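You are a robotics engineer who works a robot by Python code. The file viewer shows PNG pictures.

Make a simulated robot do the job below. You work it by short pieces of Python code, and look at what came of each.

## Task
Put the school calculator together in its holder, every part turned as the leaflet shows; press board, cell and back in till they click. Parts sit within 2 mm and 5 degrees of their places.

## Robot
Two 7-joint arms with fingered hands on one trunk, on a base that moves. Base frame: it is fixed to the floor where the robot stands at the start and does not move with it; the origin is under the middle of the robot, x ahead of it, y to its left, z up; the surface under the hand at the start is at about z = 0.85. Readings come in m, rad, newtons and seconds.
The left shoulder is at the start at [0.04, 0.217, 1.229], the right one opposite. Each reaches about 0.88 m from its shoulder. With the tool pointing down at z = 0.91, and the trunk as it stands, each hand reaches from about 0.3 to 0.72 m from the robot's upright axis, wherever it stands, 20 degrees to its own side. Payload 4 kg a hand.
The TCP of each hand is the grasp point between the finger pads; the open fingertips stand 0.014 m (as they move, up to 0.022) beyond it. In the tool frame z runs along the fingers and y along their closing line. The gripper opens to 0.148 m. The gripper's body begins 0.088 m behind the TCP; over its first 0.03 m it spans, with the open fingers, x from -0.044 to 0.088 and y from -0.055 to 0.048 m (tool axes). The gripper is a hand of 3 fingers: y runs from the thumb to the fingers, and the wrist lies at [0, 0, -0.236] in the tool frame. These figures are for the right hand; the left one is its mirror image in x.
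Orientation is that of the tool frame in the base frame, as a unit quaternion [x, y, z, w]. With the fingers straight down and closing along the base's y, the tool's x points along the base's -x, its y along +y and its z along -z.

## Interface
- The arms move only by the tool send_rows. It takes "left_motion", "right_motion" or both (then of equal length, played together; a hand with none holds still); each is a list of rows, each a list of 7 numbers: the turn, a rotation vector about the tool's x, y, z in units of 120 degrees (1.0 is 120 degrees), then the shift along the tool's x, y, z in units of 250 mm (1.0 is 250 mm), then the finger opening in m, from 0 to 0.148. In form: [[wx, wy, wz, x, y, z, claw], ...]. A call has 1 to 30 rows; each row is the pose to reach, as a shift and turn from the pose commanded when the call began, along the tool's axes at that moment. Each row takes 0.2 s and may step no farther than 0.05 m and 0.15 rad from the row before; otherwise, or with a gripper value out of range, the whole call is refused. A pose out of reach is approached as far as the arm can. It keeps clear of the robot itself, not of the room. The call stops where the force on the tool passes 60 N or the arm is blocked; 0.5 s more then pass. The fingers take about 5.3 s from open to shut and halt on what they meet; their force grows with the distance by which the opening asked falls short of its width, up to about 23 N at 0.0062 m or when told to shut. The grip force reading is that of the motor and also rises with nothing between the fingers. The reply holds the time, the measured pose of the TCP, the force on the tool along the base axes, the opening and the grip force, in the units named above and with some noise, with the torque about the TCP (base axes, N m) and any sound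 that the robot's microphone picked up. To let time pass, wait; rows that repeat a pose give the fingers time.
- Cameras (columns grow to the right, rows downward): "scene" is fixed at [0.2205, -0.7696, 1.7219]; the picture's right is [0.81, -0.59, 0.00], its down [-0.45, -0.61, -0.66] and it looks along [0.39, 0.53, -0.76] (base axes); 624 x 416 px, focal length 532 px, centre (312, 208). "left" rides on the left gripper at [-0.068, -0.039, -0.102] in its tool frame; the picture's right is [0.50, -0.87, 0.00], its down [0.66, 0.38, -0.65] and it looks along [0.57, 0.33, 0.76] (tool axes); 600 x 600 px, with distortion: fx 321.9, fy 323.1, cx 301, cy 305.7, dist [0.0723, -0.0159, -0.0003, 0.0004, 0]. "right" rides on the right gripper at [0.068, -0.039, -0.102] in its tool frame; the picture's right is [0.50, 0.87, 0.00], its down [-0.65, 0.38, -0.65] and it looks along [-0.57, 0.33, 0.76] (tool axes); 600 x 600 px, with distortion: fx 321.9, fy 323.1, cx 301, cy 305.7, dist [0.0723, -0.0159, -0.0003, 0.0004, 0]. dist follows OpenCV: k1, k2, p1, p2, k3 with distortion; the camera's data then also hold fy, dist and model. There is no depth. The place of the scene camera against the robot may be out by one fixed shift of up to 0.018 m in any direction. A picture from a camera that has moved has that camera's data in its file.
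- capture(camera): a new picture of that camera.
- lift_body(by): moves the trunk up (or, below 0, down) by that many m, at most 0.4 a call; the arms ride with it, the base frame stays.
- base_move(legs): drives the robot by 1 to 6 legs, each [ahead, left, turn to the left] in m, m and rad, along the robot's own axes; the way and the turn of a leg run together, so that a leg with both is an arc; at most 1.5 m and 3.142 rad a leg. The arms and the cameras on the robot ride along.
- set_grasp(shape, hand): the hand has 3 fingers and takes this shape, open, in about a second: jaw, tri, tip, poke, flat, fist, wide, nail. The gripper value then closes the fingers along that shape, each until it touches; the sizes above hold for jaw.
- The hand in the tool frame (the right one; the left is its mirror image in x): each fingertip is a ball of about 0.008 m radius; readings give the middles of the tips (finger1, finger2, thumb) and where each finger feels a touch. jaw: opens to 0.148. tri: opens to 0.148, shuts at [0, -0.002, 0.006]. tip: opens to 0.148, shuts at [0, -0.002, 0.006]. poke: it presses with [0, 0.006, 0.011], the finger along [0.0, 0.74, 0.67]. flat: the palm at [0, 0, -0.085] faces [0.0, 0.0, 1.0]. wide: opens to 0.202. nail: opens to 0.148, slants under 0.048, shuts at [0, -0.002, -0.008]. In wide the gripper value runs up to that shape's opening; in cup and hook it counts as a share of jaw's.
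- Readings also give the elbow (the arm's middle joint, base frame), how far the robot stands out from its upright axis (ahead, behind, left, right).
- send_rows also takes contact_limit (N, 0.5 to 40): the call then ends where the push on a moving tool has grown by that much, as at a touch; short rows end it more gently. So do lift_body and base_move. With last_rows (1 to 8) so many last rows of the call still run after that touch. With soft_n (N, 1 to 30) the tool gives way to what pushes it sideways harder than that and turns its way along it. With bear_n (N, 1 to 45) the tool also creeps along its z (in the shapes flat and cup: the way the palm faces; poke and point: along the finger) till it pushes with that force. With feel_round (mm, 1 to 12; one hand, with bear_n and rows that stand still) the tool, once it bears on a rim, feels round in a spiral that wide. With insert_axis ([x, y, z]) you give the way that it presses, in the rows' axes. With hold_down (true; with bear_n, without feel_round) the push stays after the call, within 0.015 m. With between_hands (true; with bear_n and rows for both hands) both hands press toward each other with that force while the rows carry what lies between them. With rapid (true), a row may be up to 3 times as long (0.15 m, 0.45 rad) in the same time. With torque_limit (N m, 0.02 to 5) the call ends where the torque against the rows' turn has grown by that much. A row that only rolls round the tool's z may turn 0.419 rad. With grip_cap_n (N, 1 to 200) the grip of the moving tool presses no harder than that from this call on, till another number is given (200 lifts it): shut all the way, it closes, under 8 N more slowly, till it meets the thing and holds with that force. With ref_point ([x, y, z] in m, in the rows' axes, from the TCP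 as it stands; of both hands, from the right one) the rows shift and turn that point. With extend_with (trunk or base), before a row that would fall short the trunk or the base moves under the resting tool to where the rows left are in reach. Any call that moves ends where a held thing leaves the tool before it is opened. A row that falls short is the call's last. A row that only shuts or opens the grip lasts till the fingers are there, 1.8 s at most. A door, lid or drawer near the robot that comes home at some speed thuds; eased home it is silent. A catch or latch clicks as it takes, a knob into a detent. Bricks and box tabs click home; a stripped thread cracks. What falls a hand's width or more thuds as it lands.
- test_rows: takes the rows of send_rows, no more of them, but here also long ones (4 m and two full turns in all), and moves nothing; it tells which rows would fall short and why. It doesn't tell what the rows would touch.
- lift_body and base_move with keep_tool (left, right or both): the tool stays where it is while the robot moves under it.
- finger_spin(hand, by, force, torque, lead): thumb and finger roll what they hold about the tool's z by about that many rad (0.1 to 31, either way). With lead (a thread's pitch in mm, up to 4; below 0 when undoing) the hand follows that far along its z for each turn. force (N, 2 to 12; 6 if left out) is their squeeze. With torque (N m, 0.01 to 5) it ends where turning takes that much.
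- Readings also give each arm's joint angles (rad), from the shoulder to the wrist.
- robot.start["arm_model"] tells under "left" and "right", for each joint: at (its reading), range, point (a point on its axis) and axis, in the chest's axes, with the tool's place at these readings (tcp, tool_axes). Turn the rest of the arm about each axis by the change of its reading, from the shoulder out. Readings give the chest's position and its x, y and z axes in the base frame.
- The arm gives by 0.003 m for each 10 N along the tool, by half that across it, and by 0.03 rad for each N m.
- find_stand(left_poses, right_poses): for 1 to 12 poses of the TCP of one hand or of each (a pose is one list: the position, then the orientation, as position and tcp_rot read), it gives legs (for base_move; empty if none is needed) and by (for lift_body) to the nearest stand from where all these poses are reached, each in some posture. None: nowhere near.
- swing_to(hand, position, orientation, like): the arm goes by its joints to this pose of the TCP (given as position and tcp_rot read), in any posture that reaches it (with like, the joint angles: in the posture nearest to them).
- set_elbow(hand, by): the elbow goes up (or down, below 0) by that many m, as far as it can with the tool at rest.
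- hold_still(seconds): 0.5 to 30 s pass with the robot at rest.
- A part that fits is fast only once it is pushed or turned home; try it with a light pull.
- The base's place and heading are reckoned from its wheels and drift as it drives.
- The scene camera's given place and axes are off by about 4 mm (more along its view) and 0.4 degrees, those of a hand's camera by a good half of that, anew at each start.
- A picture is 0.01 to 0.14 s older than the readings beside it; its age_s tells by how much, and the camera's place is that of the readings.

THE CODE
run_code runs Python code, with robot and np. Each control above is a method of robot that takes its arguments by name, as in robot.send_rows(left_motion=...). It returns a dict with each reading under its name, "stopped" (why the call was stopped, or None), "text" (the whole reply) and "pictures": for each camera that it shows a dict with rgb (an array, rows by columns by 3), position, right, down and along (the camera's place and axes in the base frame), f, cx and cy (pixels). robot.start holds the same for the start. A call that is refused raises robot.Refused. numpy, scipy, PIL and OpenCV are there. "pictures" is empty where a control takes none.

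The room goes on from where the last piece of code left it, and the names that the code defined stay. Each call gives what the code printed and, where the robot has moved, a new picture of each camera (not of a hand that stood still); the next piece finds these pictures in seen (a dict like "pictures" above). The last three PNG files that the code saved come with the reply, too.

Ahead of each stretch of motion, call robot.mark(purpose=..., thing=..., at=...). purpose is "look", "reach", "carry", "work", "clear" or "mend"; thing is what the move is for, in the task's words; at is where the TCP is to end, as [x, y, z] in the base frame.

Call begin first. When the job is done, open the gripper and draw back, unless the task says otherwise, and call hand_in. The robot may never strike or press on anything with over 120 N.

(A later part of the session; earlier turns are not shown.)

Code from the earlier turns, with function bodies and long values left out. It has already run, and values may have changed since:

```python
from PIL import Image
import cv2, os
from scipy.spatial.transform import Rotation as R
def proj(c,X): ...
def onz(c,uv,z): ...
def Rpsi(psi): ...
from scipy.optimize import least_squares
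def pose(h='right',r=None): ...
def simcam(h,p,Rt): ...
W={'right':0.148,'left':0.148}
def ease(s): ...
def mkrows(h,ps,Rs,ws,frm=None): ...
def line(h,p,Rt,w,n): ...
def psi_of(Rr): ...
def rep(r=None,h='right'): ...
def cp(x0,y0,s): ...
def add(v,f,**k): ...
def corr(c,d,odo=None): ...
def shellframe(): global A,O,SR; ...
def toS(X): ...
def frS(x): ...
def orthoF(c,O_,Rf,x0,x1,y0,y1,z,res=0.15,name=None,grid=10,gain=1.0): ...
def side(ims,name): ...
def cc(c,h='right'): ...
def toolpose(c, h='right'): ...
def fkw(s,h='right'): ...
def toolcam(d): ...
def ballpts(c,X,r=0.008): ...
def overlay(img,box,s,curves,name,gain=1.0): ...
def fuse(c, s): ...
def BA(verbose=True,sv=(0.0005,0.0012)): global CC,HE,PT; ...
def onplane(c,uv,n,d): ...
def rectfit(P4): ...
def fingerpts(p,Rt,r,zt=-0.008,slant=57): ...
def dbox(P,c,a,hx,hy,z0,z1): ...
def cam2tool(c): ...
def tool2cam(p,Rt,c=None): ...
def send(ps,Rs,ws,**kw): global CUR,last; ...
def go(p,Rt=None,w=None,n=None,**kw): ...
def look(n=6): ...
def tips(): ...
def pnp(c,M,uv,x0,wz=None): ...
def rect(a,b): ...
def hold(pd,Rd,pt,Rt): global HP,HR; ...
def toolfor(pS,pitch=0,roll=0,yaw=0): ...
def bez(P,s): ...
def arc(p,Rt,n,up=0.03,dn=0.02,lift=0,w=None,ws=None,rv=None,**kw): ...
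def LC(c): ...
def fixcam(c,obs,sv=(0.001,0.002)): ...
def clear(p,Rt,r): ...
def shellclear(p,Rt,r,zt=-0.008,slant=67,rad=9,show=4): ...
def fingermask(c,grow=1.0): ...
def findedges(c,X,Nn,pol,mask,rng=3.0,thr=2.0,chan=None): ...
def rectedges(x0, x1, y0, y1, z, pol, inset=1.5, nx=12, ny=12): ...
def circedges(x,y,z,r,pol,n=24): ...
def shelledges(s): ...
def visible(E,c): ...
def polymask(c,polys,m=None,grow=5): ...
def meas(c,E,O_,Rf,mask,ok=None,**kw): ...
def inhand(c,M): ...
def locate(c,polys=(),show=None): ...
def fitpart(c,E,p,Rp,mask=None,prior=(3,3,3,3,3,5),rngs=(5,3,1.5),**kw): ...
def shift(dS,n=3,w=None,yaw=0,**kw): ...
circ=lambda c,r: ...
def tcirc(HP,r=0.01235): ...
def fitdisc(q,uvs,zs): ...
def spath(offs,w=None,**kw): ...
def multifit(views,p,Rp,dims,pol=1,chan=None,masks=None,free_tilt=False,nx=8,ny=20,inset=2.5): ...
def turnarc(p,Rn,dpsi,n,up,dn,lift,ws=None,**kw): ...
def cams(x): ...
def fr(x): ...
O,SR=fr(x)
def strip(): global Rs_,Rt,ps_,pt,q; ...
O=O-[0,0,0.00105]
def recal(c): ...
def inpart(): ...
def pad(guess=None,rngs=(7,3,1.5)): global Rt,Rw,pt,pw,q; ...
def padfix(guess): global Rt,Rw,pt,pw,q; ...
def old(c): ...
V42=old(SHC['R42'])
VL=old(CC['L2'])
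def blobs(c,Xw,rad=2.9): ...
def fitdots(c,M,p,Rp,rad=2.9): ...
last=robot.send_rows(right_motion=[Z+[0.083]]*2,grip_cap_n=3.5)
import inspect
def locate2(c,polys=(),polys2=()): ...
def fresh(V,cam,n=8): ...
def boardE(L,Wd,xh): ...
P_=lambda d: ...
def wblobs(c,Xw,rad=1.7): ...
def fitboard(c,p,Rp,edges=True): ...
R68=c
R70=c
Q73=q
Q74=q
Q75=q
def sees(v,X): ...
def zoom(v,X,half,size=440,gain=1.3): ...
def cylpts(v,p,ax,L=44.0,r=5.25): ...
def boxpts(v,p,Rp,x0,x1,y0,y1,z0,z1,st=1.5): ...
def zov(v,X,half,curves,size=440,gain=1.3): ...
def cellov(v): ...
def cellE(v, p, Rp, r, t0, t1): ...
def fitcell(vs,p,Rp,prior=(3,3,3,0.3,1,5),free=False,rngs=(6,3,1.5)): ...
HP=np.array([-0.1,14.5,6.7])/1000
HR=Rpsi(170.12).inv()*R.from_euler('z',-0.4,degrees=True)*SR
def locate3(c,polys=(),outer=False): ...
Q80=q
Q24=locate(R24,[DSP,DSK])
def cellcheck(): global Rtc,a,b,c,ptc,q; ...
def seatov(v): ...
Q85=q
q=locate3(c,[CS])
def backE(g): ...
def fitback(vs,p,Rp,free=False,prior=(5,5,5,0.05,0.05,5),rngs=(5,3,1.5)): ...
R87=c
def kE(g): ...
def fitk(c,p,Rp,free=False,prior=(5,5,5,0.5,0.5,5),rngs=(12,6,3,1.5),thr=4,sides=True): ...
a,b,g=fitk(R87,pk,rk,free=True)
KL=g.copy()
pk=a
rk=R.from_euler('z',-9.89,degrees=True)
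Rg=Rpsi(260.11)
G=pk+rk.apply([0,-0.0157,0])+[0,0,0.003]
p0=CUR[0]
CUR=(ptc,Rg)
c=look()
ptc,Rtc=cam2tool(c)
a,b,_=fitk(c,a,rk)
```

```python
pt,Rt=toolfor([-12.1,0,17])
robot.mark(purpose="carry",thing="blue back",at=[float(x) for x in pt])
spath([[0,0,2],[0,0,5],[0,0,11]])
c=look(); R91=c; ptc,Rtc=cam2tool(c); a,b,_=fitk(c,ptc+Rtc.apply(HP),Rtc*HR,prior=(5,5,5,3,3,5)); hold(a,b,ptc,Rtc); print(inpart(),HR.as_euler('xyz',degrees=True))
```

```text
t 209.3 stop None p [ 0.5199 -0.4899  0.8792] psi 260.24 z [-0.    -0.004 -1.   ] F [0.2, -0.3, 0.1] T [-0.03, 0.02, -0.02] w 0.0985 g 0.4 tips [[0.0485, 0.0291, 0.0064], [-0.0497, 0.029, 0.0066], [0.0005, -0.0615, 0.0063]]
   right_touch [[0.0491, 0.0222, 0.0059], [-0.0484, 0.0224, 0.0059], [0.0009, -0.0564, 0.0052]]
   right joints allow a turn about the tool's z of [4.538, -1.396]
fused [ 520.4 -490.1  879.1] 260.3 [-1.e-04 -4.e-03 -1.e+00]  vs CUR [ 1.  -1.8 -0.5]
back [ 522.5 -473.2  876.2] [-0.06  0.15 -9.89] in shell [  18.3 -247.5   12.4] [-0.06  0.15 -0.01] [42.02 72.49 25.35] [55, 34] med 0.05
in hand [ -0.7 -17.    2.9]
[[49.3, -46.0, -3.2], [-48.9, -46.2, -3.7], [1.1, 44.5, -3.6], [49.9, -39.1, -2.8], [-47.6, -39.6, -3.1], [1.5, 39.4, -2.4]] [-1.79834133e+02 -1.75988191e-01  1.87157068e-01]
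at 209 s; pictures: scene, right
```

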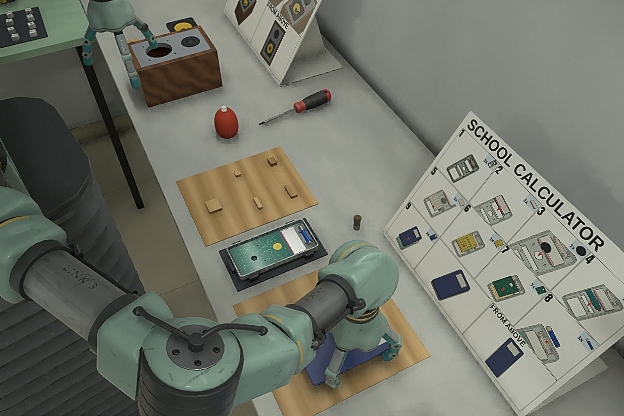

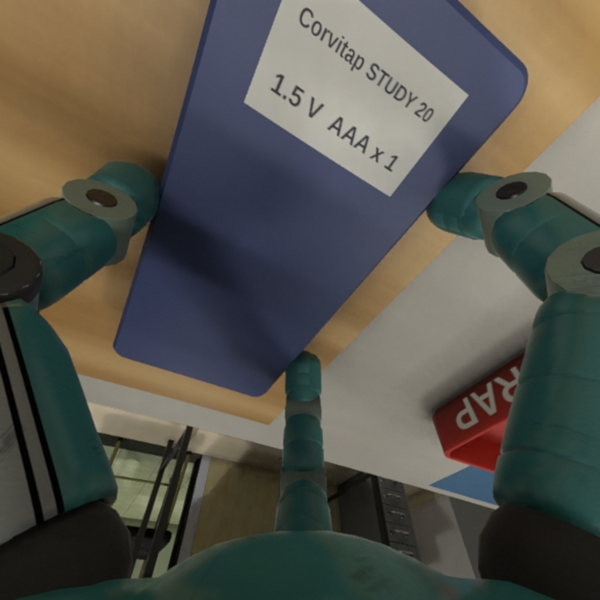

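```python
spath([[0,0,0]],w=[0.097],grip_cap_n=4.5)
c=look(); R92=c; ptc,Rtc=cam2tool(c); a,b,_=fitk(c,ptc+Rtc.apply(HP),Rtc*HR,prior=(5,5,5,3,3,5)); hold(a,b,ptc,Rtc); print(inpart(),HR.as_euler('xyz',degrees=True))
assert abs(HP[2]-0.003)<0.0012 and last['right_grip_force']>1.5
pt,Rt=toolfor([-12.1,-0.5,23]); print(toS(pt))
CUR=(ptc,CUR[1])
arc(pt,Rt,15,up=0.042,dn=0.024)
c=look(); R93=c
KM=np.array([[sx*83.5,sy*39.3,z] for sx in(1,-1) for sy in(1,-1) for z in(0,-3.5)])/1000
ptc,Rtc=cam2tool(c); a,b,_=fitk(c,ptc+Rtc.apply(HP),Rtc*HR,prior=(5,5,5,3,3,5),rngs=(4,2,1.5)); hold(a,b,ptc,Rtc)
overlay(c['f32'],(0,0,600,450),2.2,[(c['puv'],(255,0,0))],'o.png',1.5);
```

```text
t 210.1 stop None p [ 0.5196 -0.49    0.8792] psi 260.24 z [-0.    -0.004 -1.   ] F [0.0, -0.2, 0.3] T [-0.01, -0.02, 0.0] w 0.0962 g 2.0 tips [[0.0473, 0.0285, 0.006], [-0.0467, 0.0281, 0.0058], [0.0001, -0.0617, 0.0055]]
   left_mean force [0.25, 0.08, 0.14]
   right_mean force [-0.18, 0.12, -0.11]
   right_touch [[0.0475, 0.0222, 0.0059], [-0.0464, 0.0219, 0.006], [0.0001, -0.0562, 0.0051]]
   right joints allow a turn about the tool's z of [4.538, -1.396]
fused [ 520.1 -490.2  879.1] 260.28 [-4.0e-04 -3.9e-03 -1.0e+00]  vs CUR [ 0.7 -1.9 -0.5]
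back [ 522.2 -473.   876.3] [  0.09   0.18 -10.1 ] in shell [  18.  -247.4   12.5] [ 0.09  0.18 -0.22] [42.02 72.49 25.35] [55, 34] med 0.05
in hand [ -0.8 -17.3   2.7]
[[48.4, -45.5, -2.9], [-45.6, -45.7, -3.0], [0.6, 44.4, -3.0], [48.6, -39.2, -2.8], [-45.3, -39.5, -3.2], [0.6, 38.9, -2.6]] [-179.68797665   -0.19170454    0.37137723]
[-11.20325169 -17.75409065  25.83356218]
t 213.8 stop None p [ 0.5324 -0.2402  0.891 ] psi 260.71 z [-0.002 -0.006 -1.   ] F [0.3, 0.0, 0.7] T [-0.03, 0.03, 0.04] w 0.0981 g 4.1 tips [[0.0478, 0.0292, 0.0058], [-0.0477, 0.0287, 0.005], [0.0001, -0.0627, 0.0059]]
   right_touch [[0.0487, 0.0224, 0.0053], [-0.0477, 0.0223, 0.0053], [0.0002, -0.0561, 0.0051]]
   right joints allow a turn about the tool's z of [4.363, -2.443]
fused [ 533.  -240.   891.4] 260.76 [-0.0023 -0.0059 -1.    ]  vs CUR [0.1 1.8 1.7]
back [ 535.  -223.4  888.2] [ 0.12  0.61 -9.56] in shell [-12.3   0.8  24.4] [0.12 0.61 0.32] [42.02 72.49 25.35] [55, 34] med 0.12
in hand [ -0.7 -16.8   3.1]
at 214 s; pictures: scene, right, o.png
```

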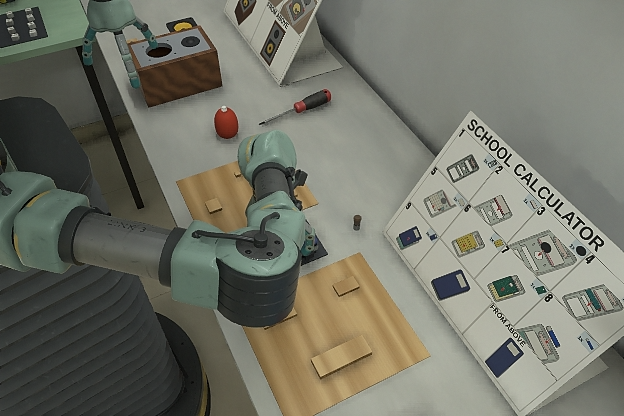

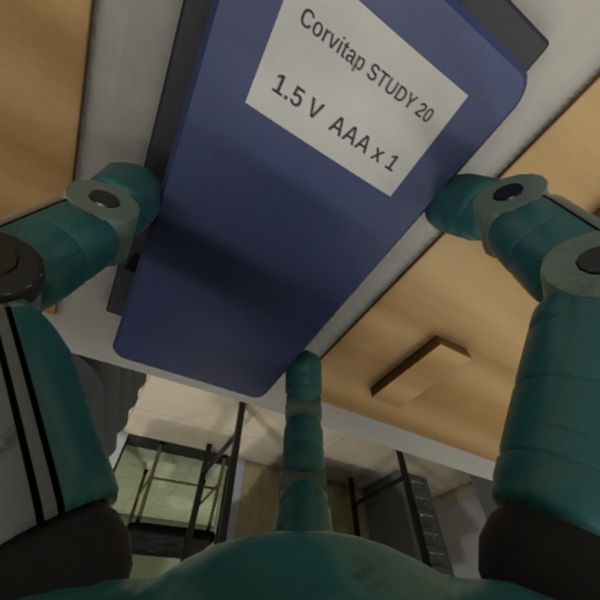

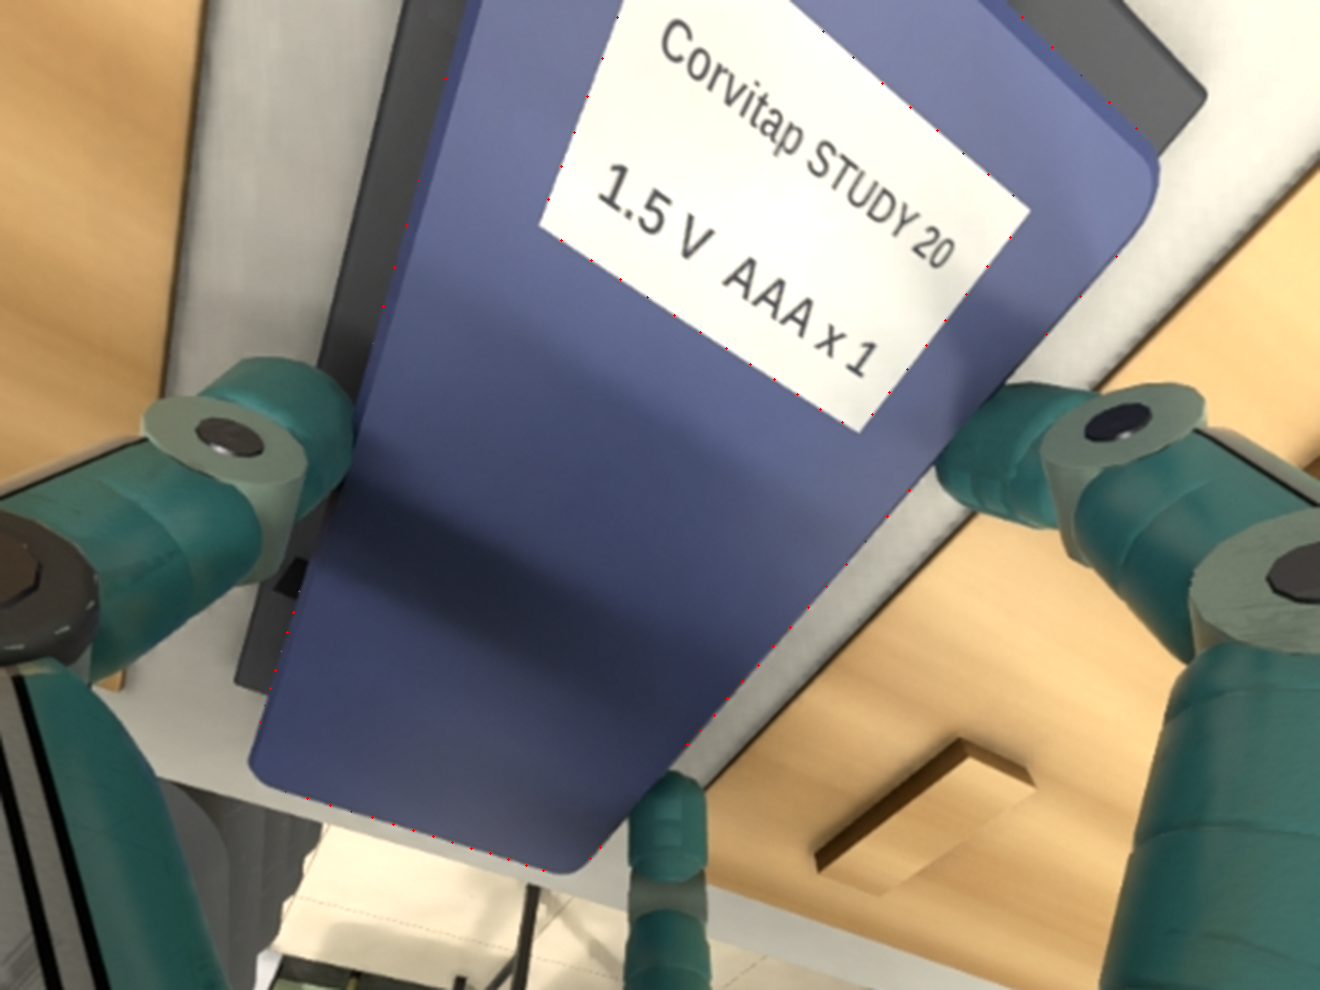

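```python
for v,nm in((Q85,'85'),(Q80,'80'),(Q73,'73'),(Q74,'74'),(R93,'93'),(Q24,'24'),(V42,'42')): print(nm,toS(v['position']).round(0))
ims=[orthoF(v,O,SR,-120,100,-95,95,-10,res=0.44,gain=1.5) for v in (Q85,Q73,R93,Q24,V42,Q75)]
Image.fromarray(np.vstack([np.hstack(ims[:3]),np.hstack(ims[3:])])).save('a.png')
```

```text
85 [106. -64. 135.]
80 [113. -65. 127.]
73 [ 29.  22. 124.]
74 [ 32.  34. 122.]
93 [ 52.  23. 126.]
24 [-37. -64. 121.]
42 [-63.  63. 109.]
at 214 s; pictures: a.png
```

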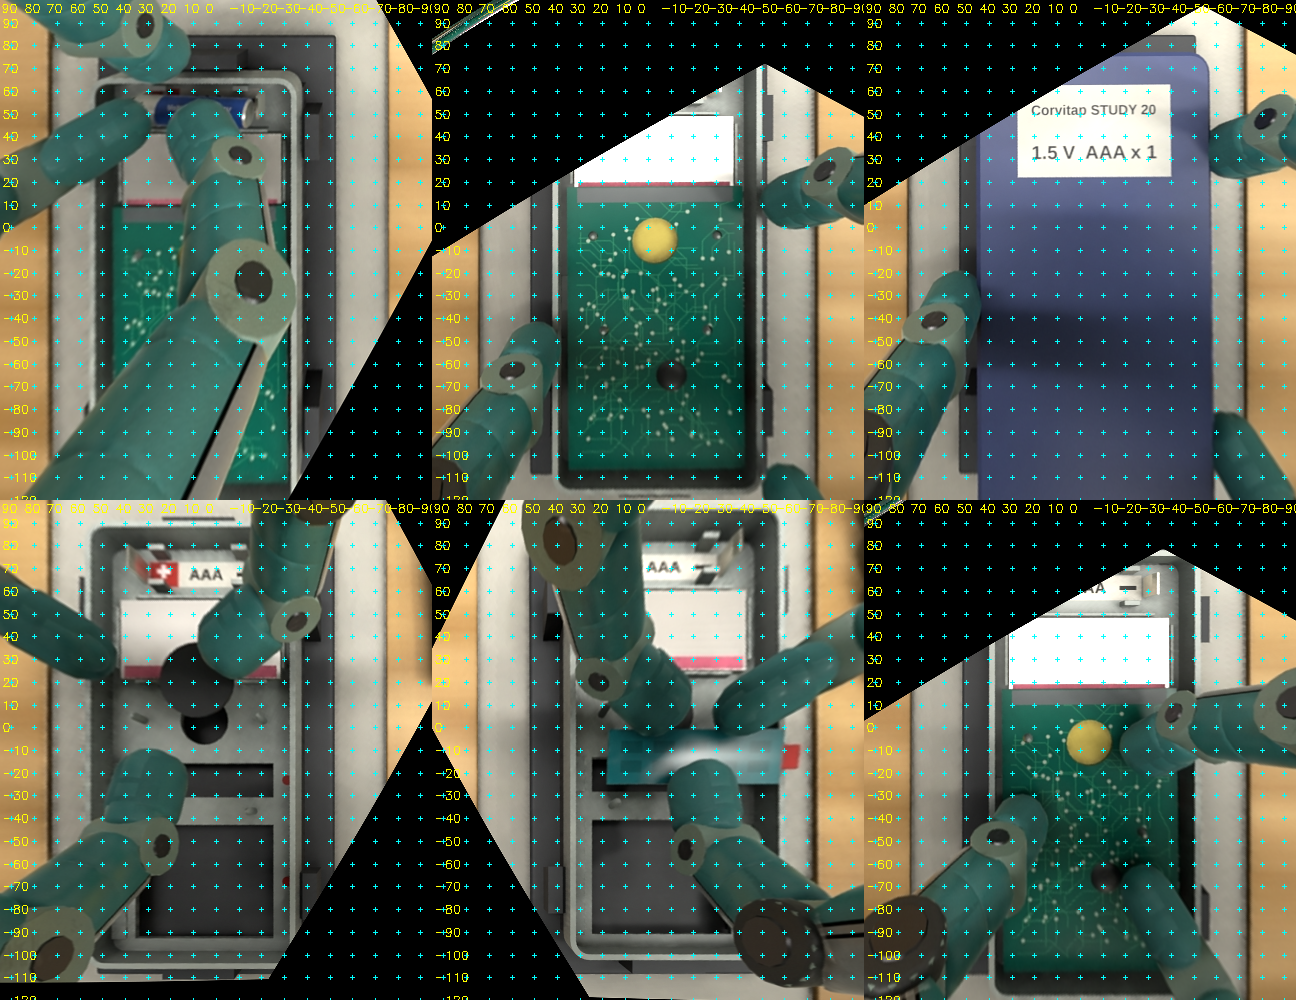

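```python
def lineE(ax,val,a0,a1,z,sg,pol,n):
    return np.array([([t,val,z,1,0,0,0,sg,0,pol] if ax=='y' else [val,t,z,0,1,0,sg,0,0,pol]) for t in np.linspace(a0,a1,n)],float)
LM={'pl':('y',52.2,-104,60,-10,-1,-1,50,None),'pr':('y',-52.2,60,82,-10,1,-1,14,None),'pf':('x',84.4,-50,-15,-10,-1,-1,18,None),'pn':('x',-108.6,45,50,-10,1,-1,3,None),'tl':('y',76,-110,40,-11,1,1,40,[1,0,-0.5]),'tr':('y',-76,-110,80,-11,-1,1,40,[1,0,-0.5])}
SH=frS(np.array([[x,y,z] for x in(-95.6,71.4) for y in(-39.3,39.3) for z in(-2,10)],float))
def lmeas(v,k,m,rng=4):
    L=LM[k]; E=lineE(*L[:8]); i,uv,n=meas(v,E,O,SR,m,rng=rng,chan=L[8],thr=6); return E[i,:3],uv,n
for k in LM:
    out=[]
    for nm in ('Q66','Q73','Q74','Q75','Q72','Q80','Q81','Q84','Q85','Q24','V42'):
        v=globals()[nm]; X,uv,n=lmeas(v,k,polymask(v,[SH],grow=2))
        if len(X)<2: continue
        P=np.array([toS(onz(v,u,O[2]+LM[k][4]/1000)) for u in uv]); j=1 if LM[k][0]=='y' else 0
        out.append('%s %.2f(%.2f,%d)'%(nm,np.median(P[:,j]),np.degrees(np.polyfit(P[:,1-j],P[:,j],1)[0]),len(P)))
    print(k,' '.join(out))
```

```text
pl Q66 51.94(-0.09,16) Q73 51.94(-0.05,15) Q74 51.95(-0.08,22) Q75 52.00(-0.06,20) Q72 51.93(-0.08,15) V42 52.29(0.17,40)
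pr Q66 -52.23(0.11,3) Q73 -52.26(-0.15,7) Q72 -52.27(-0.09,7) Q80 -52.46(-0.02,14) Q81 -52.53(-0.10,14) Q84 -52.35(0.04,14) Q85 -52.65(0.01,14)
pf Q80 84.86(0.03,18) Q81 84.85(0.07,18) Q84 84.81(-0.01,18) Q85 84.84(-0.02,18)
pn Q73 -108.66(1.88,2) Q72 -108.35(1.30,2) Q24 -108.31(0.29,3)
tl Q66 75.28(-0.19,15) Q73 75.32(-0.18,14) Q74 75.32(-0.16,23) Q75 75.34(-0.18,21) Q72 75.26(-0.18,15) Q80 75.03(-0.06,30) Q81 75.09(-0.10,29) Q84 74.91(-0.05,30) Q85 75.05(-0.02,18) Q24 75.44(0.03,19) V42 75.50(0.18,19)
tr Q66 -75.50(0.09,25) Q73 -75.49(0.08,26) Q74 -75.71(0.10,22) Q75 -75.61(0.10,23) Q72 -75.41(0.02,25) Q80 -75.65(-0.01,22) Q81 -75.70(-0.03,20) Q84 -75.57(0.06,21) Q85 -75.96(0.04,25) Q24 -75.21(0.01,21) V42 -75.39(0.27,16)
at 214 s; pictures: none, as the robot has not moved
```

```python
for k,val in dict(pl=52.0,pr=-52.25,pf=84.35,pn=-108.5,tl=75.3,tr=-75.53).items(): LM[k]=(LM[k][0],val)+LM[k][2:]
def locate4(c,polys):
    m=polymask(c,[SH]+polys,grow=4); d=np.zeros(6)
    for rng in(6,3,1.5):
        q=corr(c,d/1000); Ms=[lmeas(q,k,m,rng) for k in LM]; X,uv,n=[np.vstack([M[j] for M in Ms]) for j in range(3)]
        so=least_squares(lambda d:np.r_[((proj(corr(c,d/1000),X)-uv)*n).sum(1)/0.4,d/np.r_[[1.2]*3,[1.5]*3]],d,loss='cauchy',f_scale=rng); d=so.x
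    q=corr(c,d/1000); print('locate',((cam2tool(q)[0]-cam2tool(c)[0])*1000).round(1),'n',[len(M[0]) for M in Ms],'med %.2f'%(np.median(np.abs(so.fun))*.4),'tool in shell',toS(cam2tool(q)[0]).round(1))
    q['uv']=uv; return q
def backcheck():
    global c,q,ptc,Rtc,a,b
    c=look(); q=locate4(c,[inhand(c,KM)]); ptc,Rtc=cam2tool(q)
    a,b,_=fitk(q,ptc+Rtc.apply(HP),Rtc*HR,prior=(5,5,5,3,3,5),rngs=(6,3,1.5)); hold(a,b,ptc,Rtc); print(inpart())
backcheck(); Q93=q
pt_,Rt_=cam2tool(R92); a_,b_,_=fitk(R92,pt_+Rt_.apply(HP),Rt_*HR,prior=(5,5,5,3,3,5))
fitk(q,ptc+Rtc.apply(Rt_.inv().apply(a_-pt_)),Rtc*Rt_.inv()*b_,prior=(5,5,0.3,0.2,0.2,5),sides=False,rngs=(6,3,1.5))
VL5=fresh(VL,'left',12); Image.fromarray(zov(VL5,frS([-12,0,10]),0.11,[],1000,1.6)).save('a.png')
```

```text
fused [ 533.  -240.   891.4] 260.76 [-0.0023 -0.0059 -1.    ]  vs CUR [0.1 1.8 1.7]
locate [ 0. -0. -0.] n [0, 0, 9, 1, 0, 0] med 802.15 tool in shell [-11.4 -16.   27.6]
back [ 535.  -223.4  888.2] [ 0.1   0.61 -9.56] in shell [-12.3   0.8  24.4] [0.1  0.61 0.32] [42.02 72.49 25.35] [55, 34] med 0.11
in hand [ -0.7 -16.8   3.1]
[[48.7, -45.8, -1.9], [-46.8, -45.8, -2.0], [0.5, 45.9, -3.2], [49.6, -39.0, -1.5], [-46.8, -39.4, -2.4], [0.7, 39.3, -2.4]]
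back [ 522.2 -473.   876.3] [  0.09   0.18 -10.1 ] in shell [  18.  -247.4   12.5] [ 0.09  0.18 -0.22] [42.02 72.49 25.35] [55, 34] med 0.05
back [ 535.  -223.4  888. ] [-0.05  0.44 -9.53] in shell [-12.3   0.7  24.2] [-0.05  0.44  0.35] [42.02 72.49 25.35] [0, 34] med 0.04
left [-1.7  0.6  5.8]
at 214 s; pictures: a.png
```

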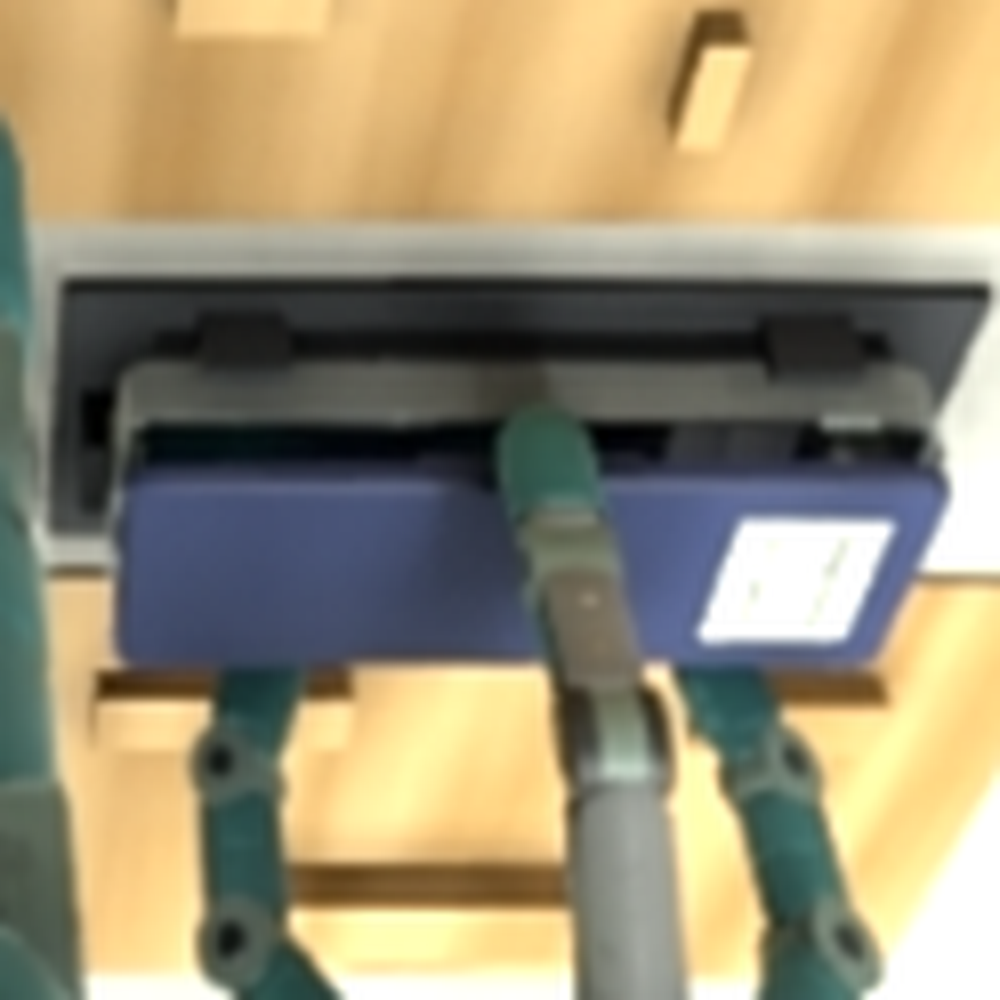

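```python
exec(inspect.getsource(locate4).replace("proj(corr(c,d/1000),X)","proj(corr(c,d/1000),frS(X))"))
HP0=Rt_.inv().apply(a_-pt_); HR0=Rt_.inv()*b_
def backcheck():
    global c,q,ptc,Rtc,a,b
    c=look(); q=locate4(c,[inhand(c,KM)]); ptc,Rtc=cam2tool(q)
    a,b,_=fitk(q,ptc+Rtc.apply(HP),Rtc*HR,prior=(5,5,5,3,3,5),rngs=(6,3,1.5)); hold(a,b,ptc,Rtc); print(inpart())
backcheck(); Q93=q
overlay(q['f32'],(0,0,600,450),2.2,[(q['uv'],(0,255,0))],'o.png',1.5);
```

```text
fused [ 533.  -240.   891.4] 260.76 [-0.0023 -0.0059 -1.    ]  vs CUR [0.1 1.8 1.7]
locate [-0.9 -1.1  0. ] n [20, 2, 8, 1, 13, 26] med 0.05 tool in shell [-12.1 -17.3  27.6]
back [ 534.1 -224.5  888.2] [-0.    0.5  -9.52] in shell [-12.9  -0.5  24.4] [-0.    0.5   0.36] [42.02 72.49 25.35] [55, 34] med 0.11
in hand [ -0.7 -16.8   3. ]
[[48.7, -45.8, -1.9], [-46.8, -45.8, -2.0], [0.5, 45.9, -3.2], [49.6, -39.0, -1.5], [-46.8, -39.4, -2.4], [0.7, 39.3, -2.4]]
at 214 s; pictures: o.png
```

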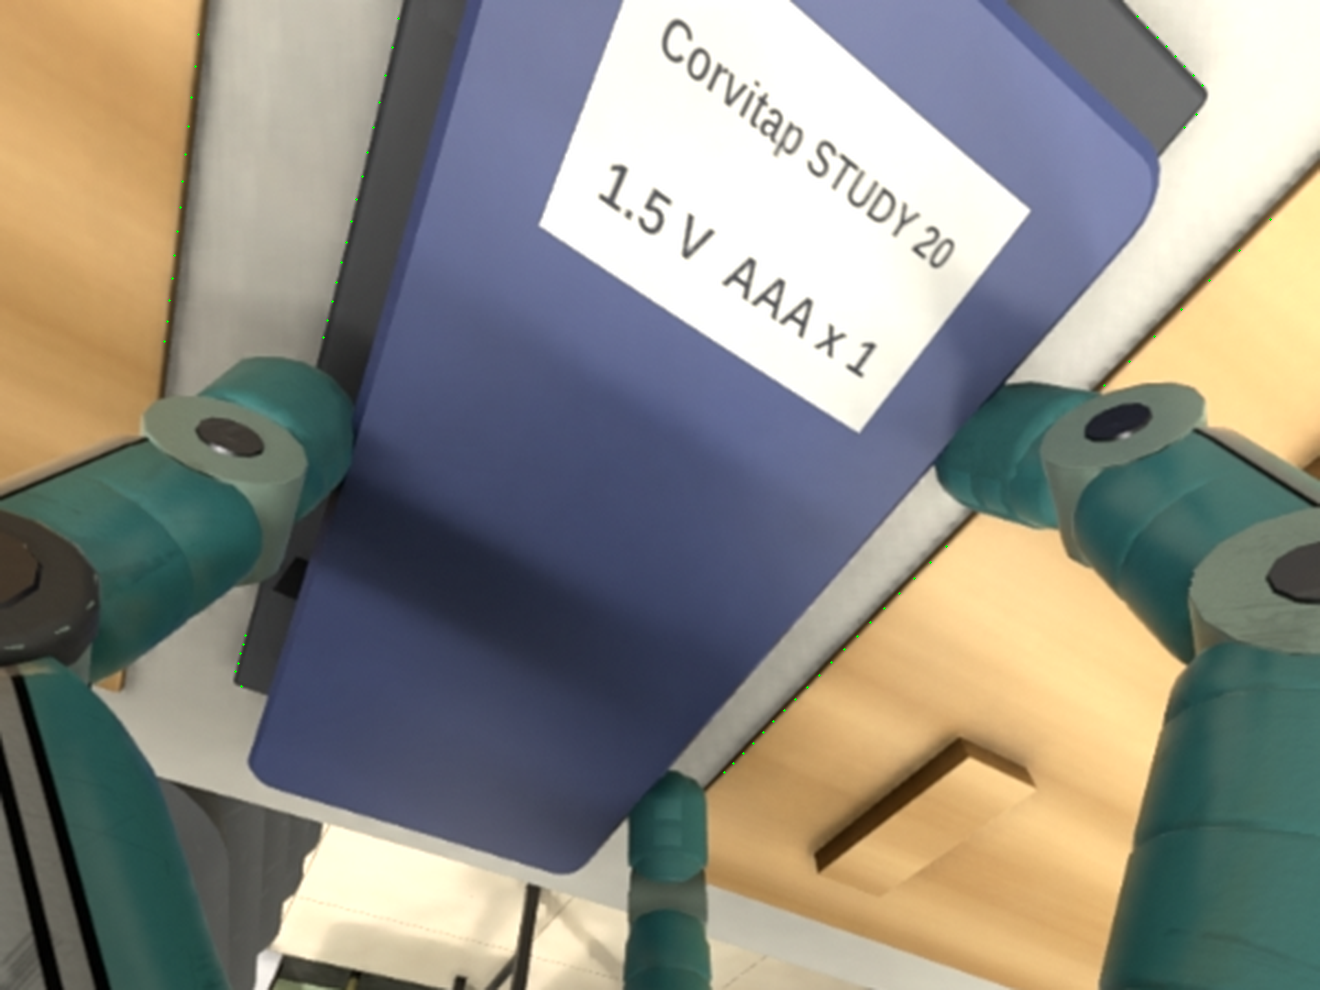

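```python
p0,R0_=CUR; dR=SR*R.from_euler('xyz',[0,-0.35,-0.35],degrees=True)*SR.inv()
off=dR.apply(ptc-a)-(ptc-a)+SR.apply([0.0008,0.0005,0])
send([p0+off+[0,0,z/1000] for z in(-2.5,-5,-7,-8.7)],[dR*R0_]*4,[W['right']]*4,contact_limit=4)
backcheck(); Q94=q
VL5=fresh(VL,'left',12); Image.fromarray(zov(VL5,frS([-12,0,10]),0.11,[],1000,1.6)).save('a.png')
```

```text
t 215.1 stop None p [ 0.5328 -0.2387  0.883 ] psi 260.36 z [ 0.005 -0.006 -1.   ] F [-0.3, 0.6, 0.5] T [0.05, 0.0, -0.02] w 0.0971 g 0.9 tips [[0.0478, 0.028, 0.0052], [-0.0477, 0.0287, 0.005], [0.0001, -0.0627, 0.0059]]
   right_touch [[0.0476, 0.0229, 0.0051], [-0.0483, 0.0217, 0.0052], [0.0, -0.0566, 0.0059]]
   right joints allow a turn about the tool's z of [4.363, -2.443]
fused [ 533.3 -239.6  882.6] 260.3 [ 0.0053 -0.0084 -1.    ]  vs CUR [-0.3  1.8  1.6]
locate [-0.4 -1.7 -0.2] n [15, 3, 8, 0, 13, 25] med 0.05 tool in shell [-11.2 -17.3  18.6]
back [ 535.3 -224.2  879.9] [ 0.1  -0.18 -9.78] in shell [-11.8  -0.   16.2] [ 0.1  -0.18  0.1 ] [42.02 72.49 25.35] [53, 33] med 0.09
in hand [ -0.6 -17.3   2.3]
[[48.5, -45.2, -2.1], [-47.0, -46.1, -2.4], [0.7, 45.4, -4.1], [48.3, -40.1, -2.1], [-47.6, -39.1, -2.7], [0.6, 39.3, -4.1]]
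left [-1.7  0.9  5.7]
at 215 s; pictures: scene, right, a.png
```

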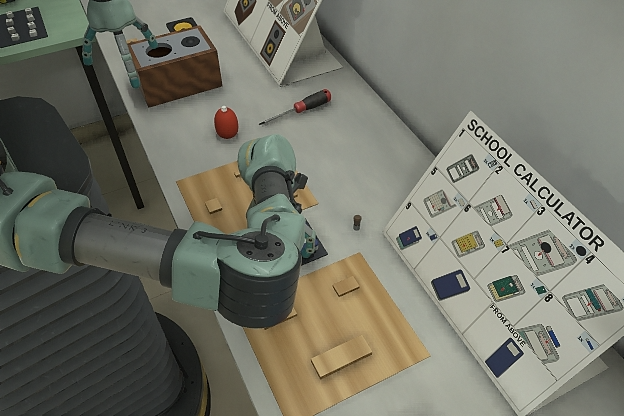

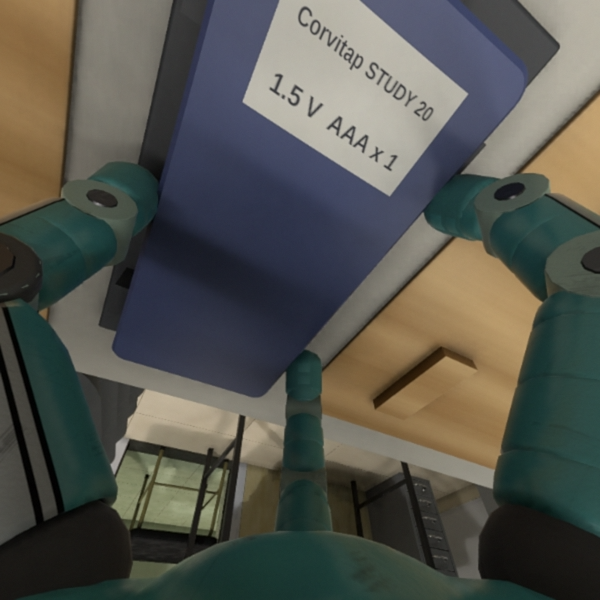

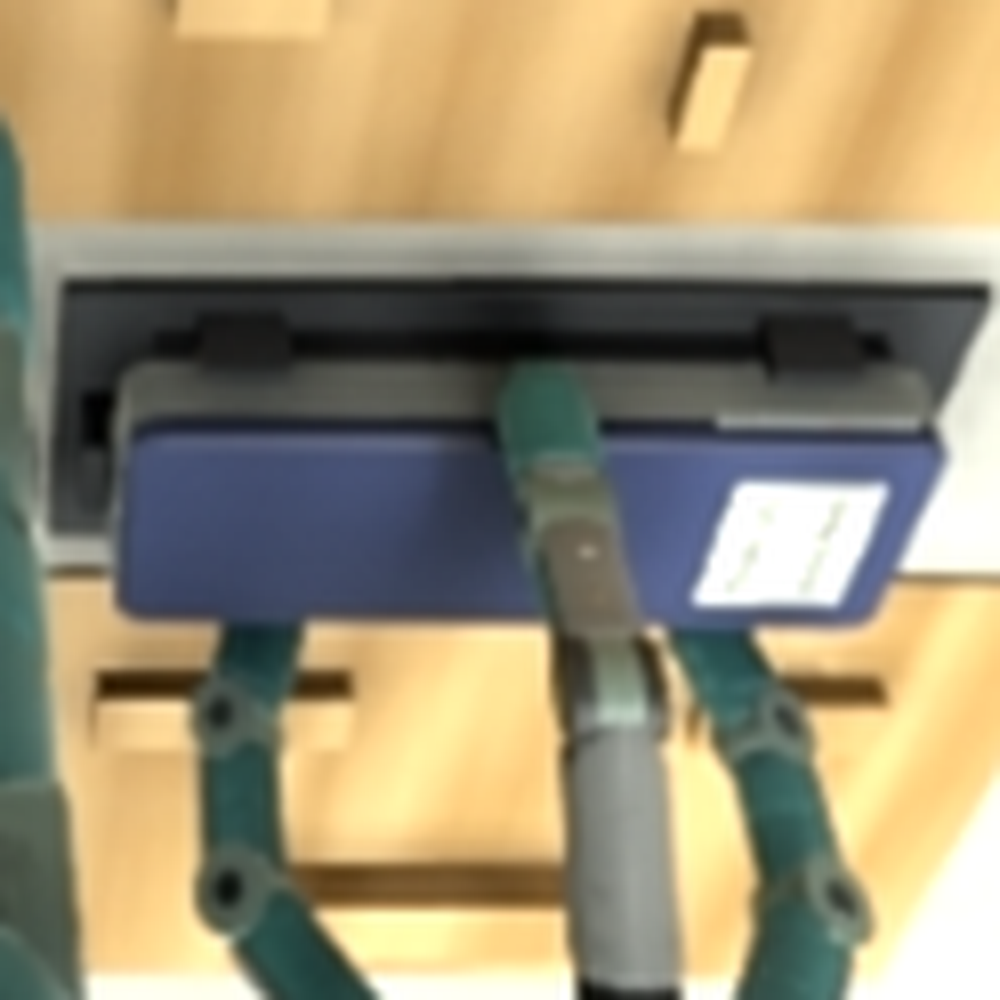

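```python
robot.mark(purpose="work",thing="blue back",at=[float(x) for x in frS([-12.1,-3,29])])
zs=[0,7,14,19,20,20,20,20,20,19.5,18.5,17,15.5]; n=len(zs)
ws=[0.109,0.109,0.109]+list(np.linspace(0.109,0.052,n-2)[1:])
ss=[0,0,0]+[ease((i+1)/(n-3)) for i in range(n-3)]
p0,R0_=CUR; Rv=Rpsi(260.12); rv=(R0_.inv()*Rv).as_rotvec(); W['right']=0.052
send([p0+SR.apply(np.array([-0.9*s,14.3*s,z])/1000) for s,z in zip(ss,zs)],[R0_*R.from_rotvec(rv*s) for s in ss],ws,grip_cap_n=200)
KS=frS([-12.1,0,16])+SR.apply(KM)
c=look(); q=locate4(c,[KS]); Q95=q; ptc,Rtc=cam2tool(q)
a,b,_=fitk(q,frS([-12.1,0,15.8]),SR,prior=(5,5,5,3,3,5),rngs=(8,4,1.5)); print([toS(ptc+Rtc.apply(t)).round(1) for t in last['right_fingertips']])
VL5=fresh(VL,'left',12); Image.fromarray(zov(VL5,frS([-12,0,10]),0.11,[],1000,1.6)).save('a.png')
```

```text
t 219.2 stop None p [ 0.5348 -0.2238  0.8969] psi 260.36 z [-0.002  0.004 -1.   ] F [-0.6, -1.0, -0.5] T [-0.03, -0.03, 0.0] w 0.0488 g 0.2 tips [[0.0254, 0.0151, 0.0049], [-0.0261, 0.0148, 0.0049], [0.0006, -0.0313, 0.0053]]
   right joints allow a turn about the tool's z of [4.363, -2.443]
fused [ 535.  -223.7  896.9] 260.35 [-5.0e-04  2.4e-03 -1.0e+00]  vs CUR [-0.2  3.5  0.5]
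locate [-0.4 -1.9 -0.4] n [22, 3, 15, 0, 22, 24] med 0.04 tool in shell [-12.2  -1.6  32.7]
back [ 535.1 -224.1  879.9] [ 0.32 -0.08 -9.83] in shell [-12.    0.   16.1] [ 0.32 -0.08  0.05] [42.02 72.49 25.35] [48, 39] med 0.13
[array([ 13.2, -16.6,  27.9]), array([-38.3, -16.4,  27.8]), array([-11.7,  29.7,  27.4])]
left [-1.7  0.7  5.7]
at 219 s; pictures: scene, right, a.png
```

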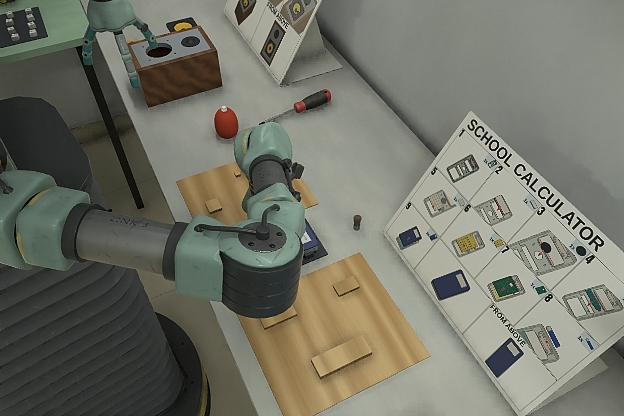

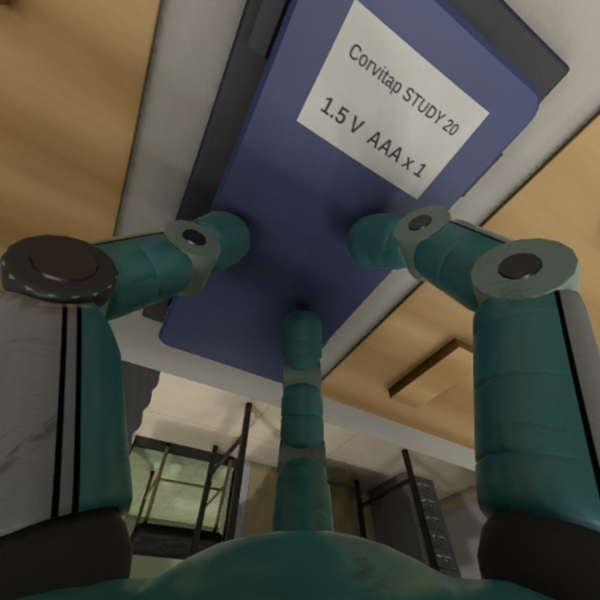

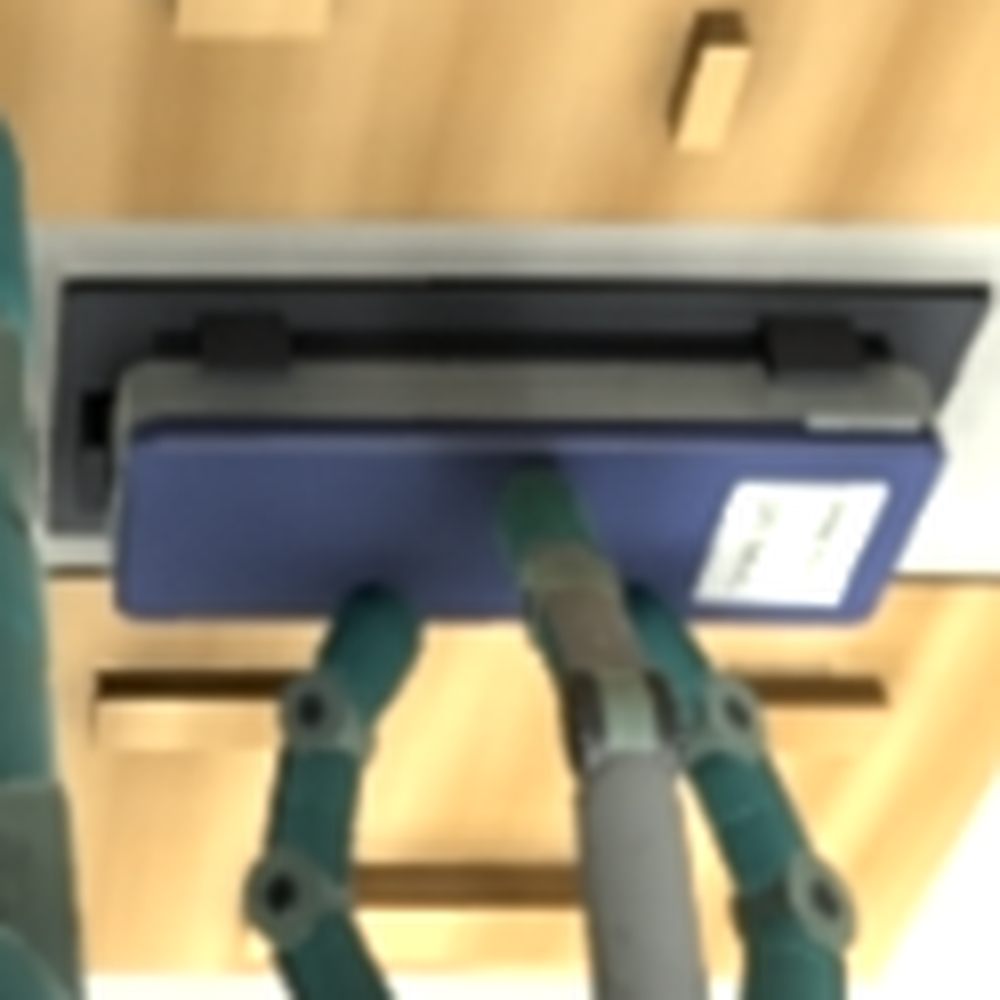

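```python
spath([[0,-0.8,z] for z in(-2,-4,-6,-8,-10,-12,-13)],contact_limit=25)
c=look(); q=locate4(c,[KS]); Q96=q; ptc,Rtc=cam2tool(q)
a,b,_=fitk(q,frS([-12.1,0,14.5]),SR,prior=(5,5,5,3,3,5),rngs=(8,4,1.5)); print([None if t is None else toS(ptc+Rtc.apply(t)).round(1) for t in last['right_fingertips']+last.get('right_touch',[])])
VL5=fresh(VL,'left',12); Image.fromarray(zov(VL5,frS([-12,0,10]),0.11,[],1000,1.6)).save('a.png')
```

```text
t 220.9 stop None p [ 0.5343 -0.2243  0.8933] psi 260.24 z [ 0.006 -0.001 -1.   ] F [-2.2, -0.9, 20.7] T [-0.13, 0.1, 0.03] w 0.0532 g 0.0 tips [[0.03, 0.0179, 0.0046], [-0.0301, 0.0168, 0.0051], [0.0001, -0.0327, 0.0054]]
   right_touch [[0.0285, 0.0156, 0.0156], [-0.0306, 0.0154, 0.014], [-0.001, -0.0363, 0.0138]]
   right joints allow a turn about the tool's z of [4.189, -2.443]
   heard snap
fused [ 534.8 -224.3  893.4] 260.25 [ 4.7e-03 -7.0e-04 -1.0e+00]  vs CUR [-0.3  3.6 10. ]
locate [-0.1 -0.9 -0.2] n [22, 3, 15, 0, 21, 24] med 0.06 tool in shell [-12.3  -1.1  29.4]
back [ 535.1 -224.1  878.7] [ 0.4  -0.09 -9.84] in shell [-12.    0.1  14.9] [ 0.4  -0.09  0.04] [42.02 72.49 25.35] [49, 40] med 0.14
[array([ 17.8, -19. ,  25. ]), array([-42.3, -18. ,  24.1]), array([-12.3,  31.6,  24. ]), array([ 16.3, -16.7,  14. ]), array([-42.8, -16.6,  15.2]), array([-13.3,  35.1,  15.5])]
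left [-1.8  2.1  6.1]
at 221 s; pictures: scene, right, a.png
```

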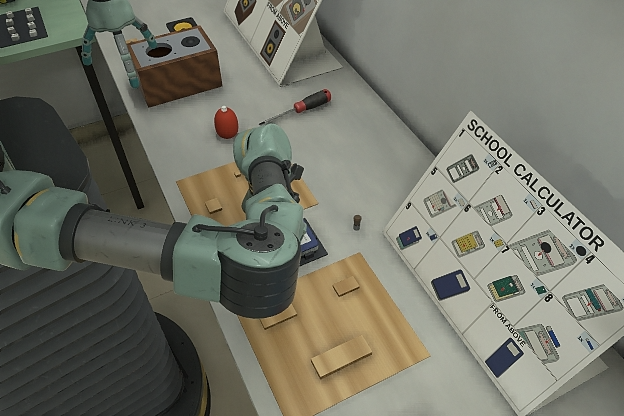

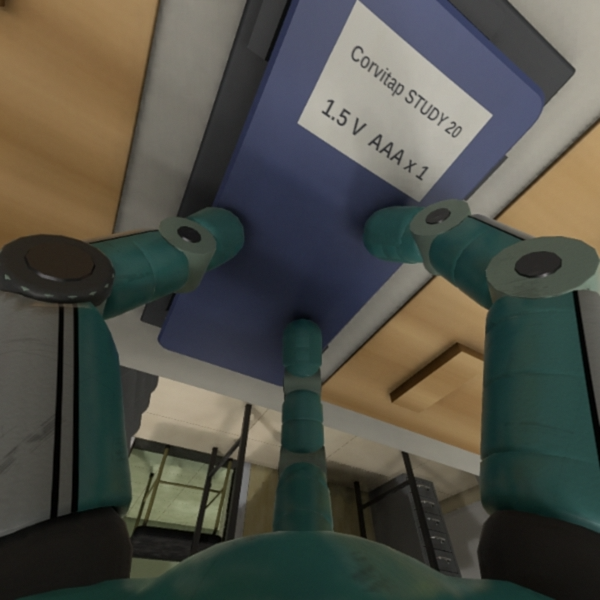

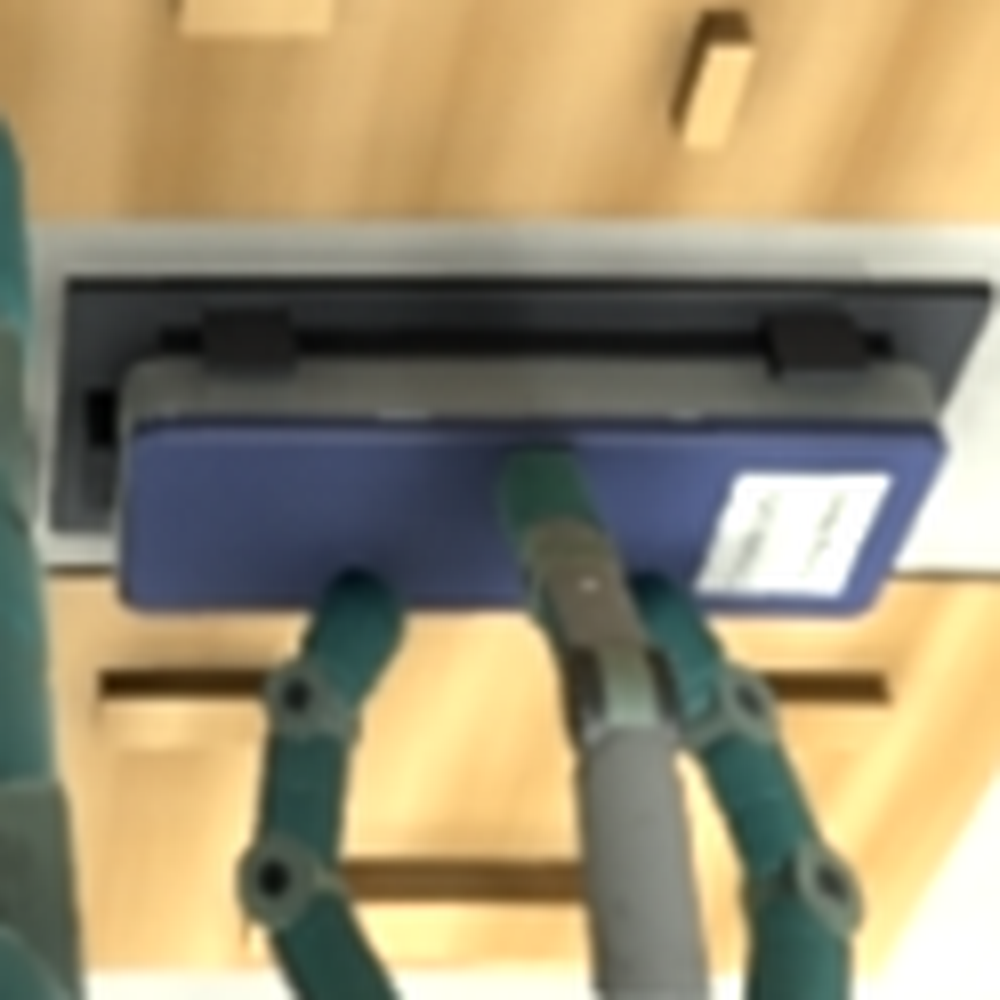

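```python
def sideview(v,p,Rp,y,x0,x1,z0,z1,res=0.1,gain=2.5):
    xs=np.arange(x0,x1,res); zs=np.arange(z1,z0,-res/3); X,Zg=np.meshgrid(xs,zs)
    uv=proj(v,p+Rp.apply(np.stack([X.ravel(),np.full(X.size,y),Zg.ravel()],1)/1000)).astype(np.float32)
    im=np.clip(cv2.remap(v['f32'],uv[:,0].reshape(X.shape),uv[:,1].reshape(X.shape),cv2.INTER_CUBIC)*gain,0,255).astype(np.uint8).copy()
    for z in range(int(z0)+1,int(z1)):
        i=int((z1-z)/res*3); cv2.putText(im,str(z),(2,i+4),0,0.4,(255,255,0),1)
        for j in range(50,im.shape[1],100): cv2.line(im,(j,i),(j+6,i),(0,255,255),1)
    return im
KG=np.r_[164.0,75.6,KL]; ims=[]
for v in (R68,R70):
    a_,b_,_=fitback([v],pk,rk,prior=(3,3,0.5,0.3,0.3,2)); ims.append(sideview(v,a_,b_,39.26,-30,90,-10,2,gain=4))
Image.fromarray(np.vstack(ims)).save('a.png')
```

```text
back [ 520.5 -473.7  867. ] [  0.08   0.07 -10.03] [164.    75.6   42.02  72.49  25.35] [52] med 0.05
back [ 520.6 -473.9  866.7] [  0.13   0.1  -10.  ] [164.    75.6   42.02  72.49  25.35] [60] med 0.05
at 221 s; pictures: a.png
```

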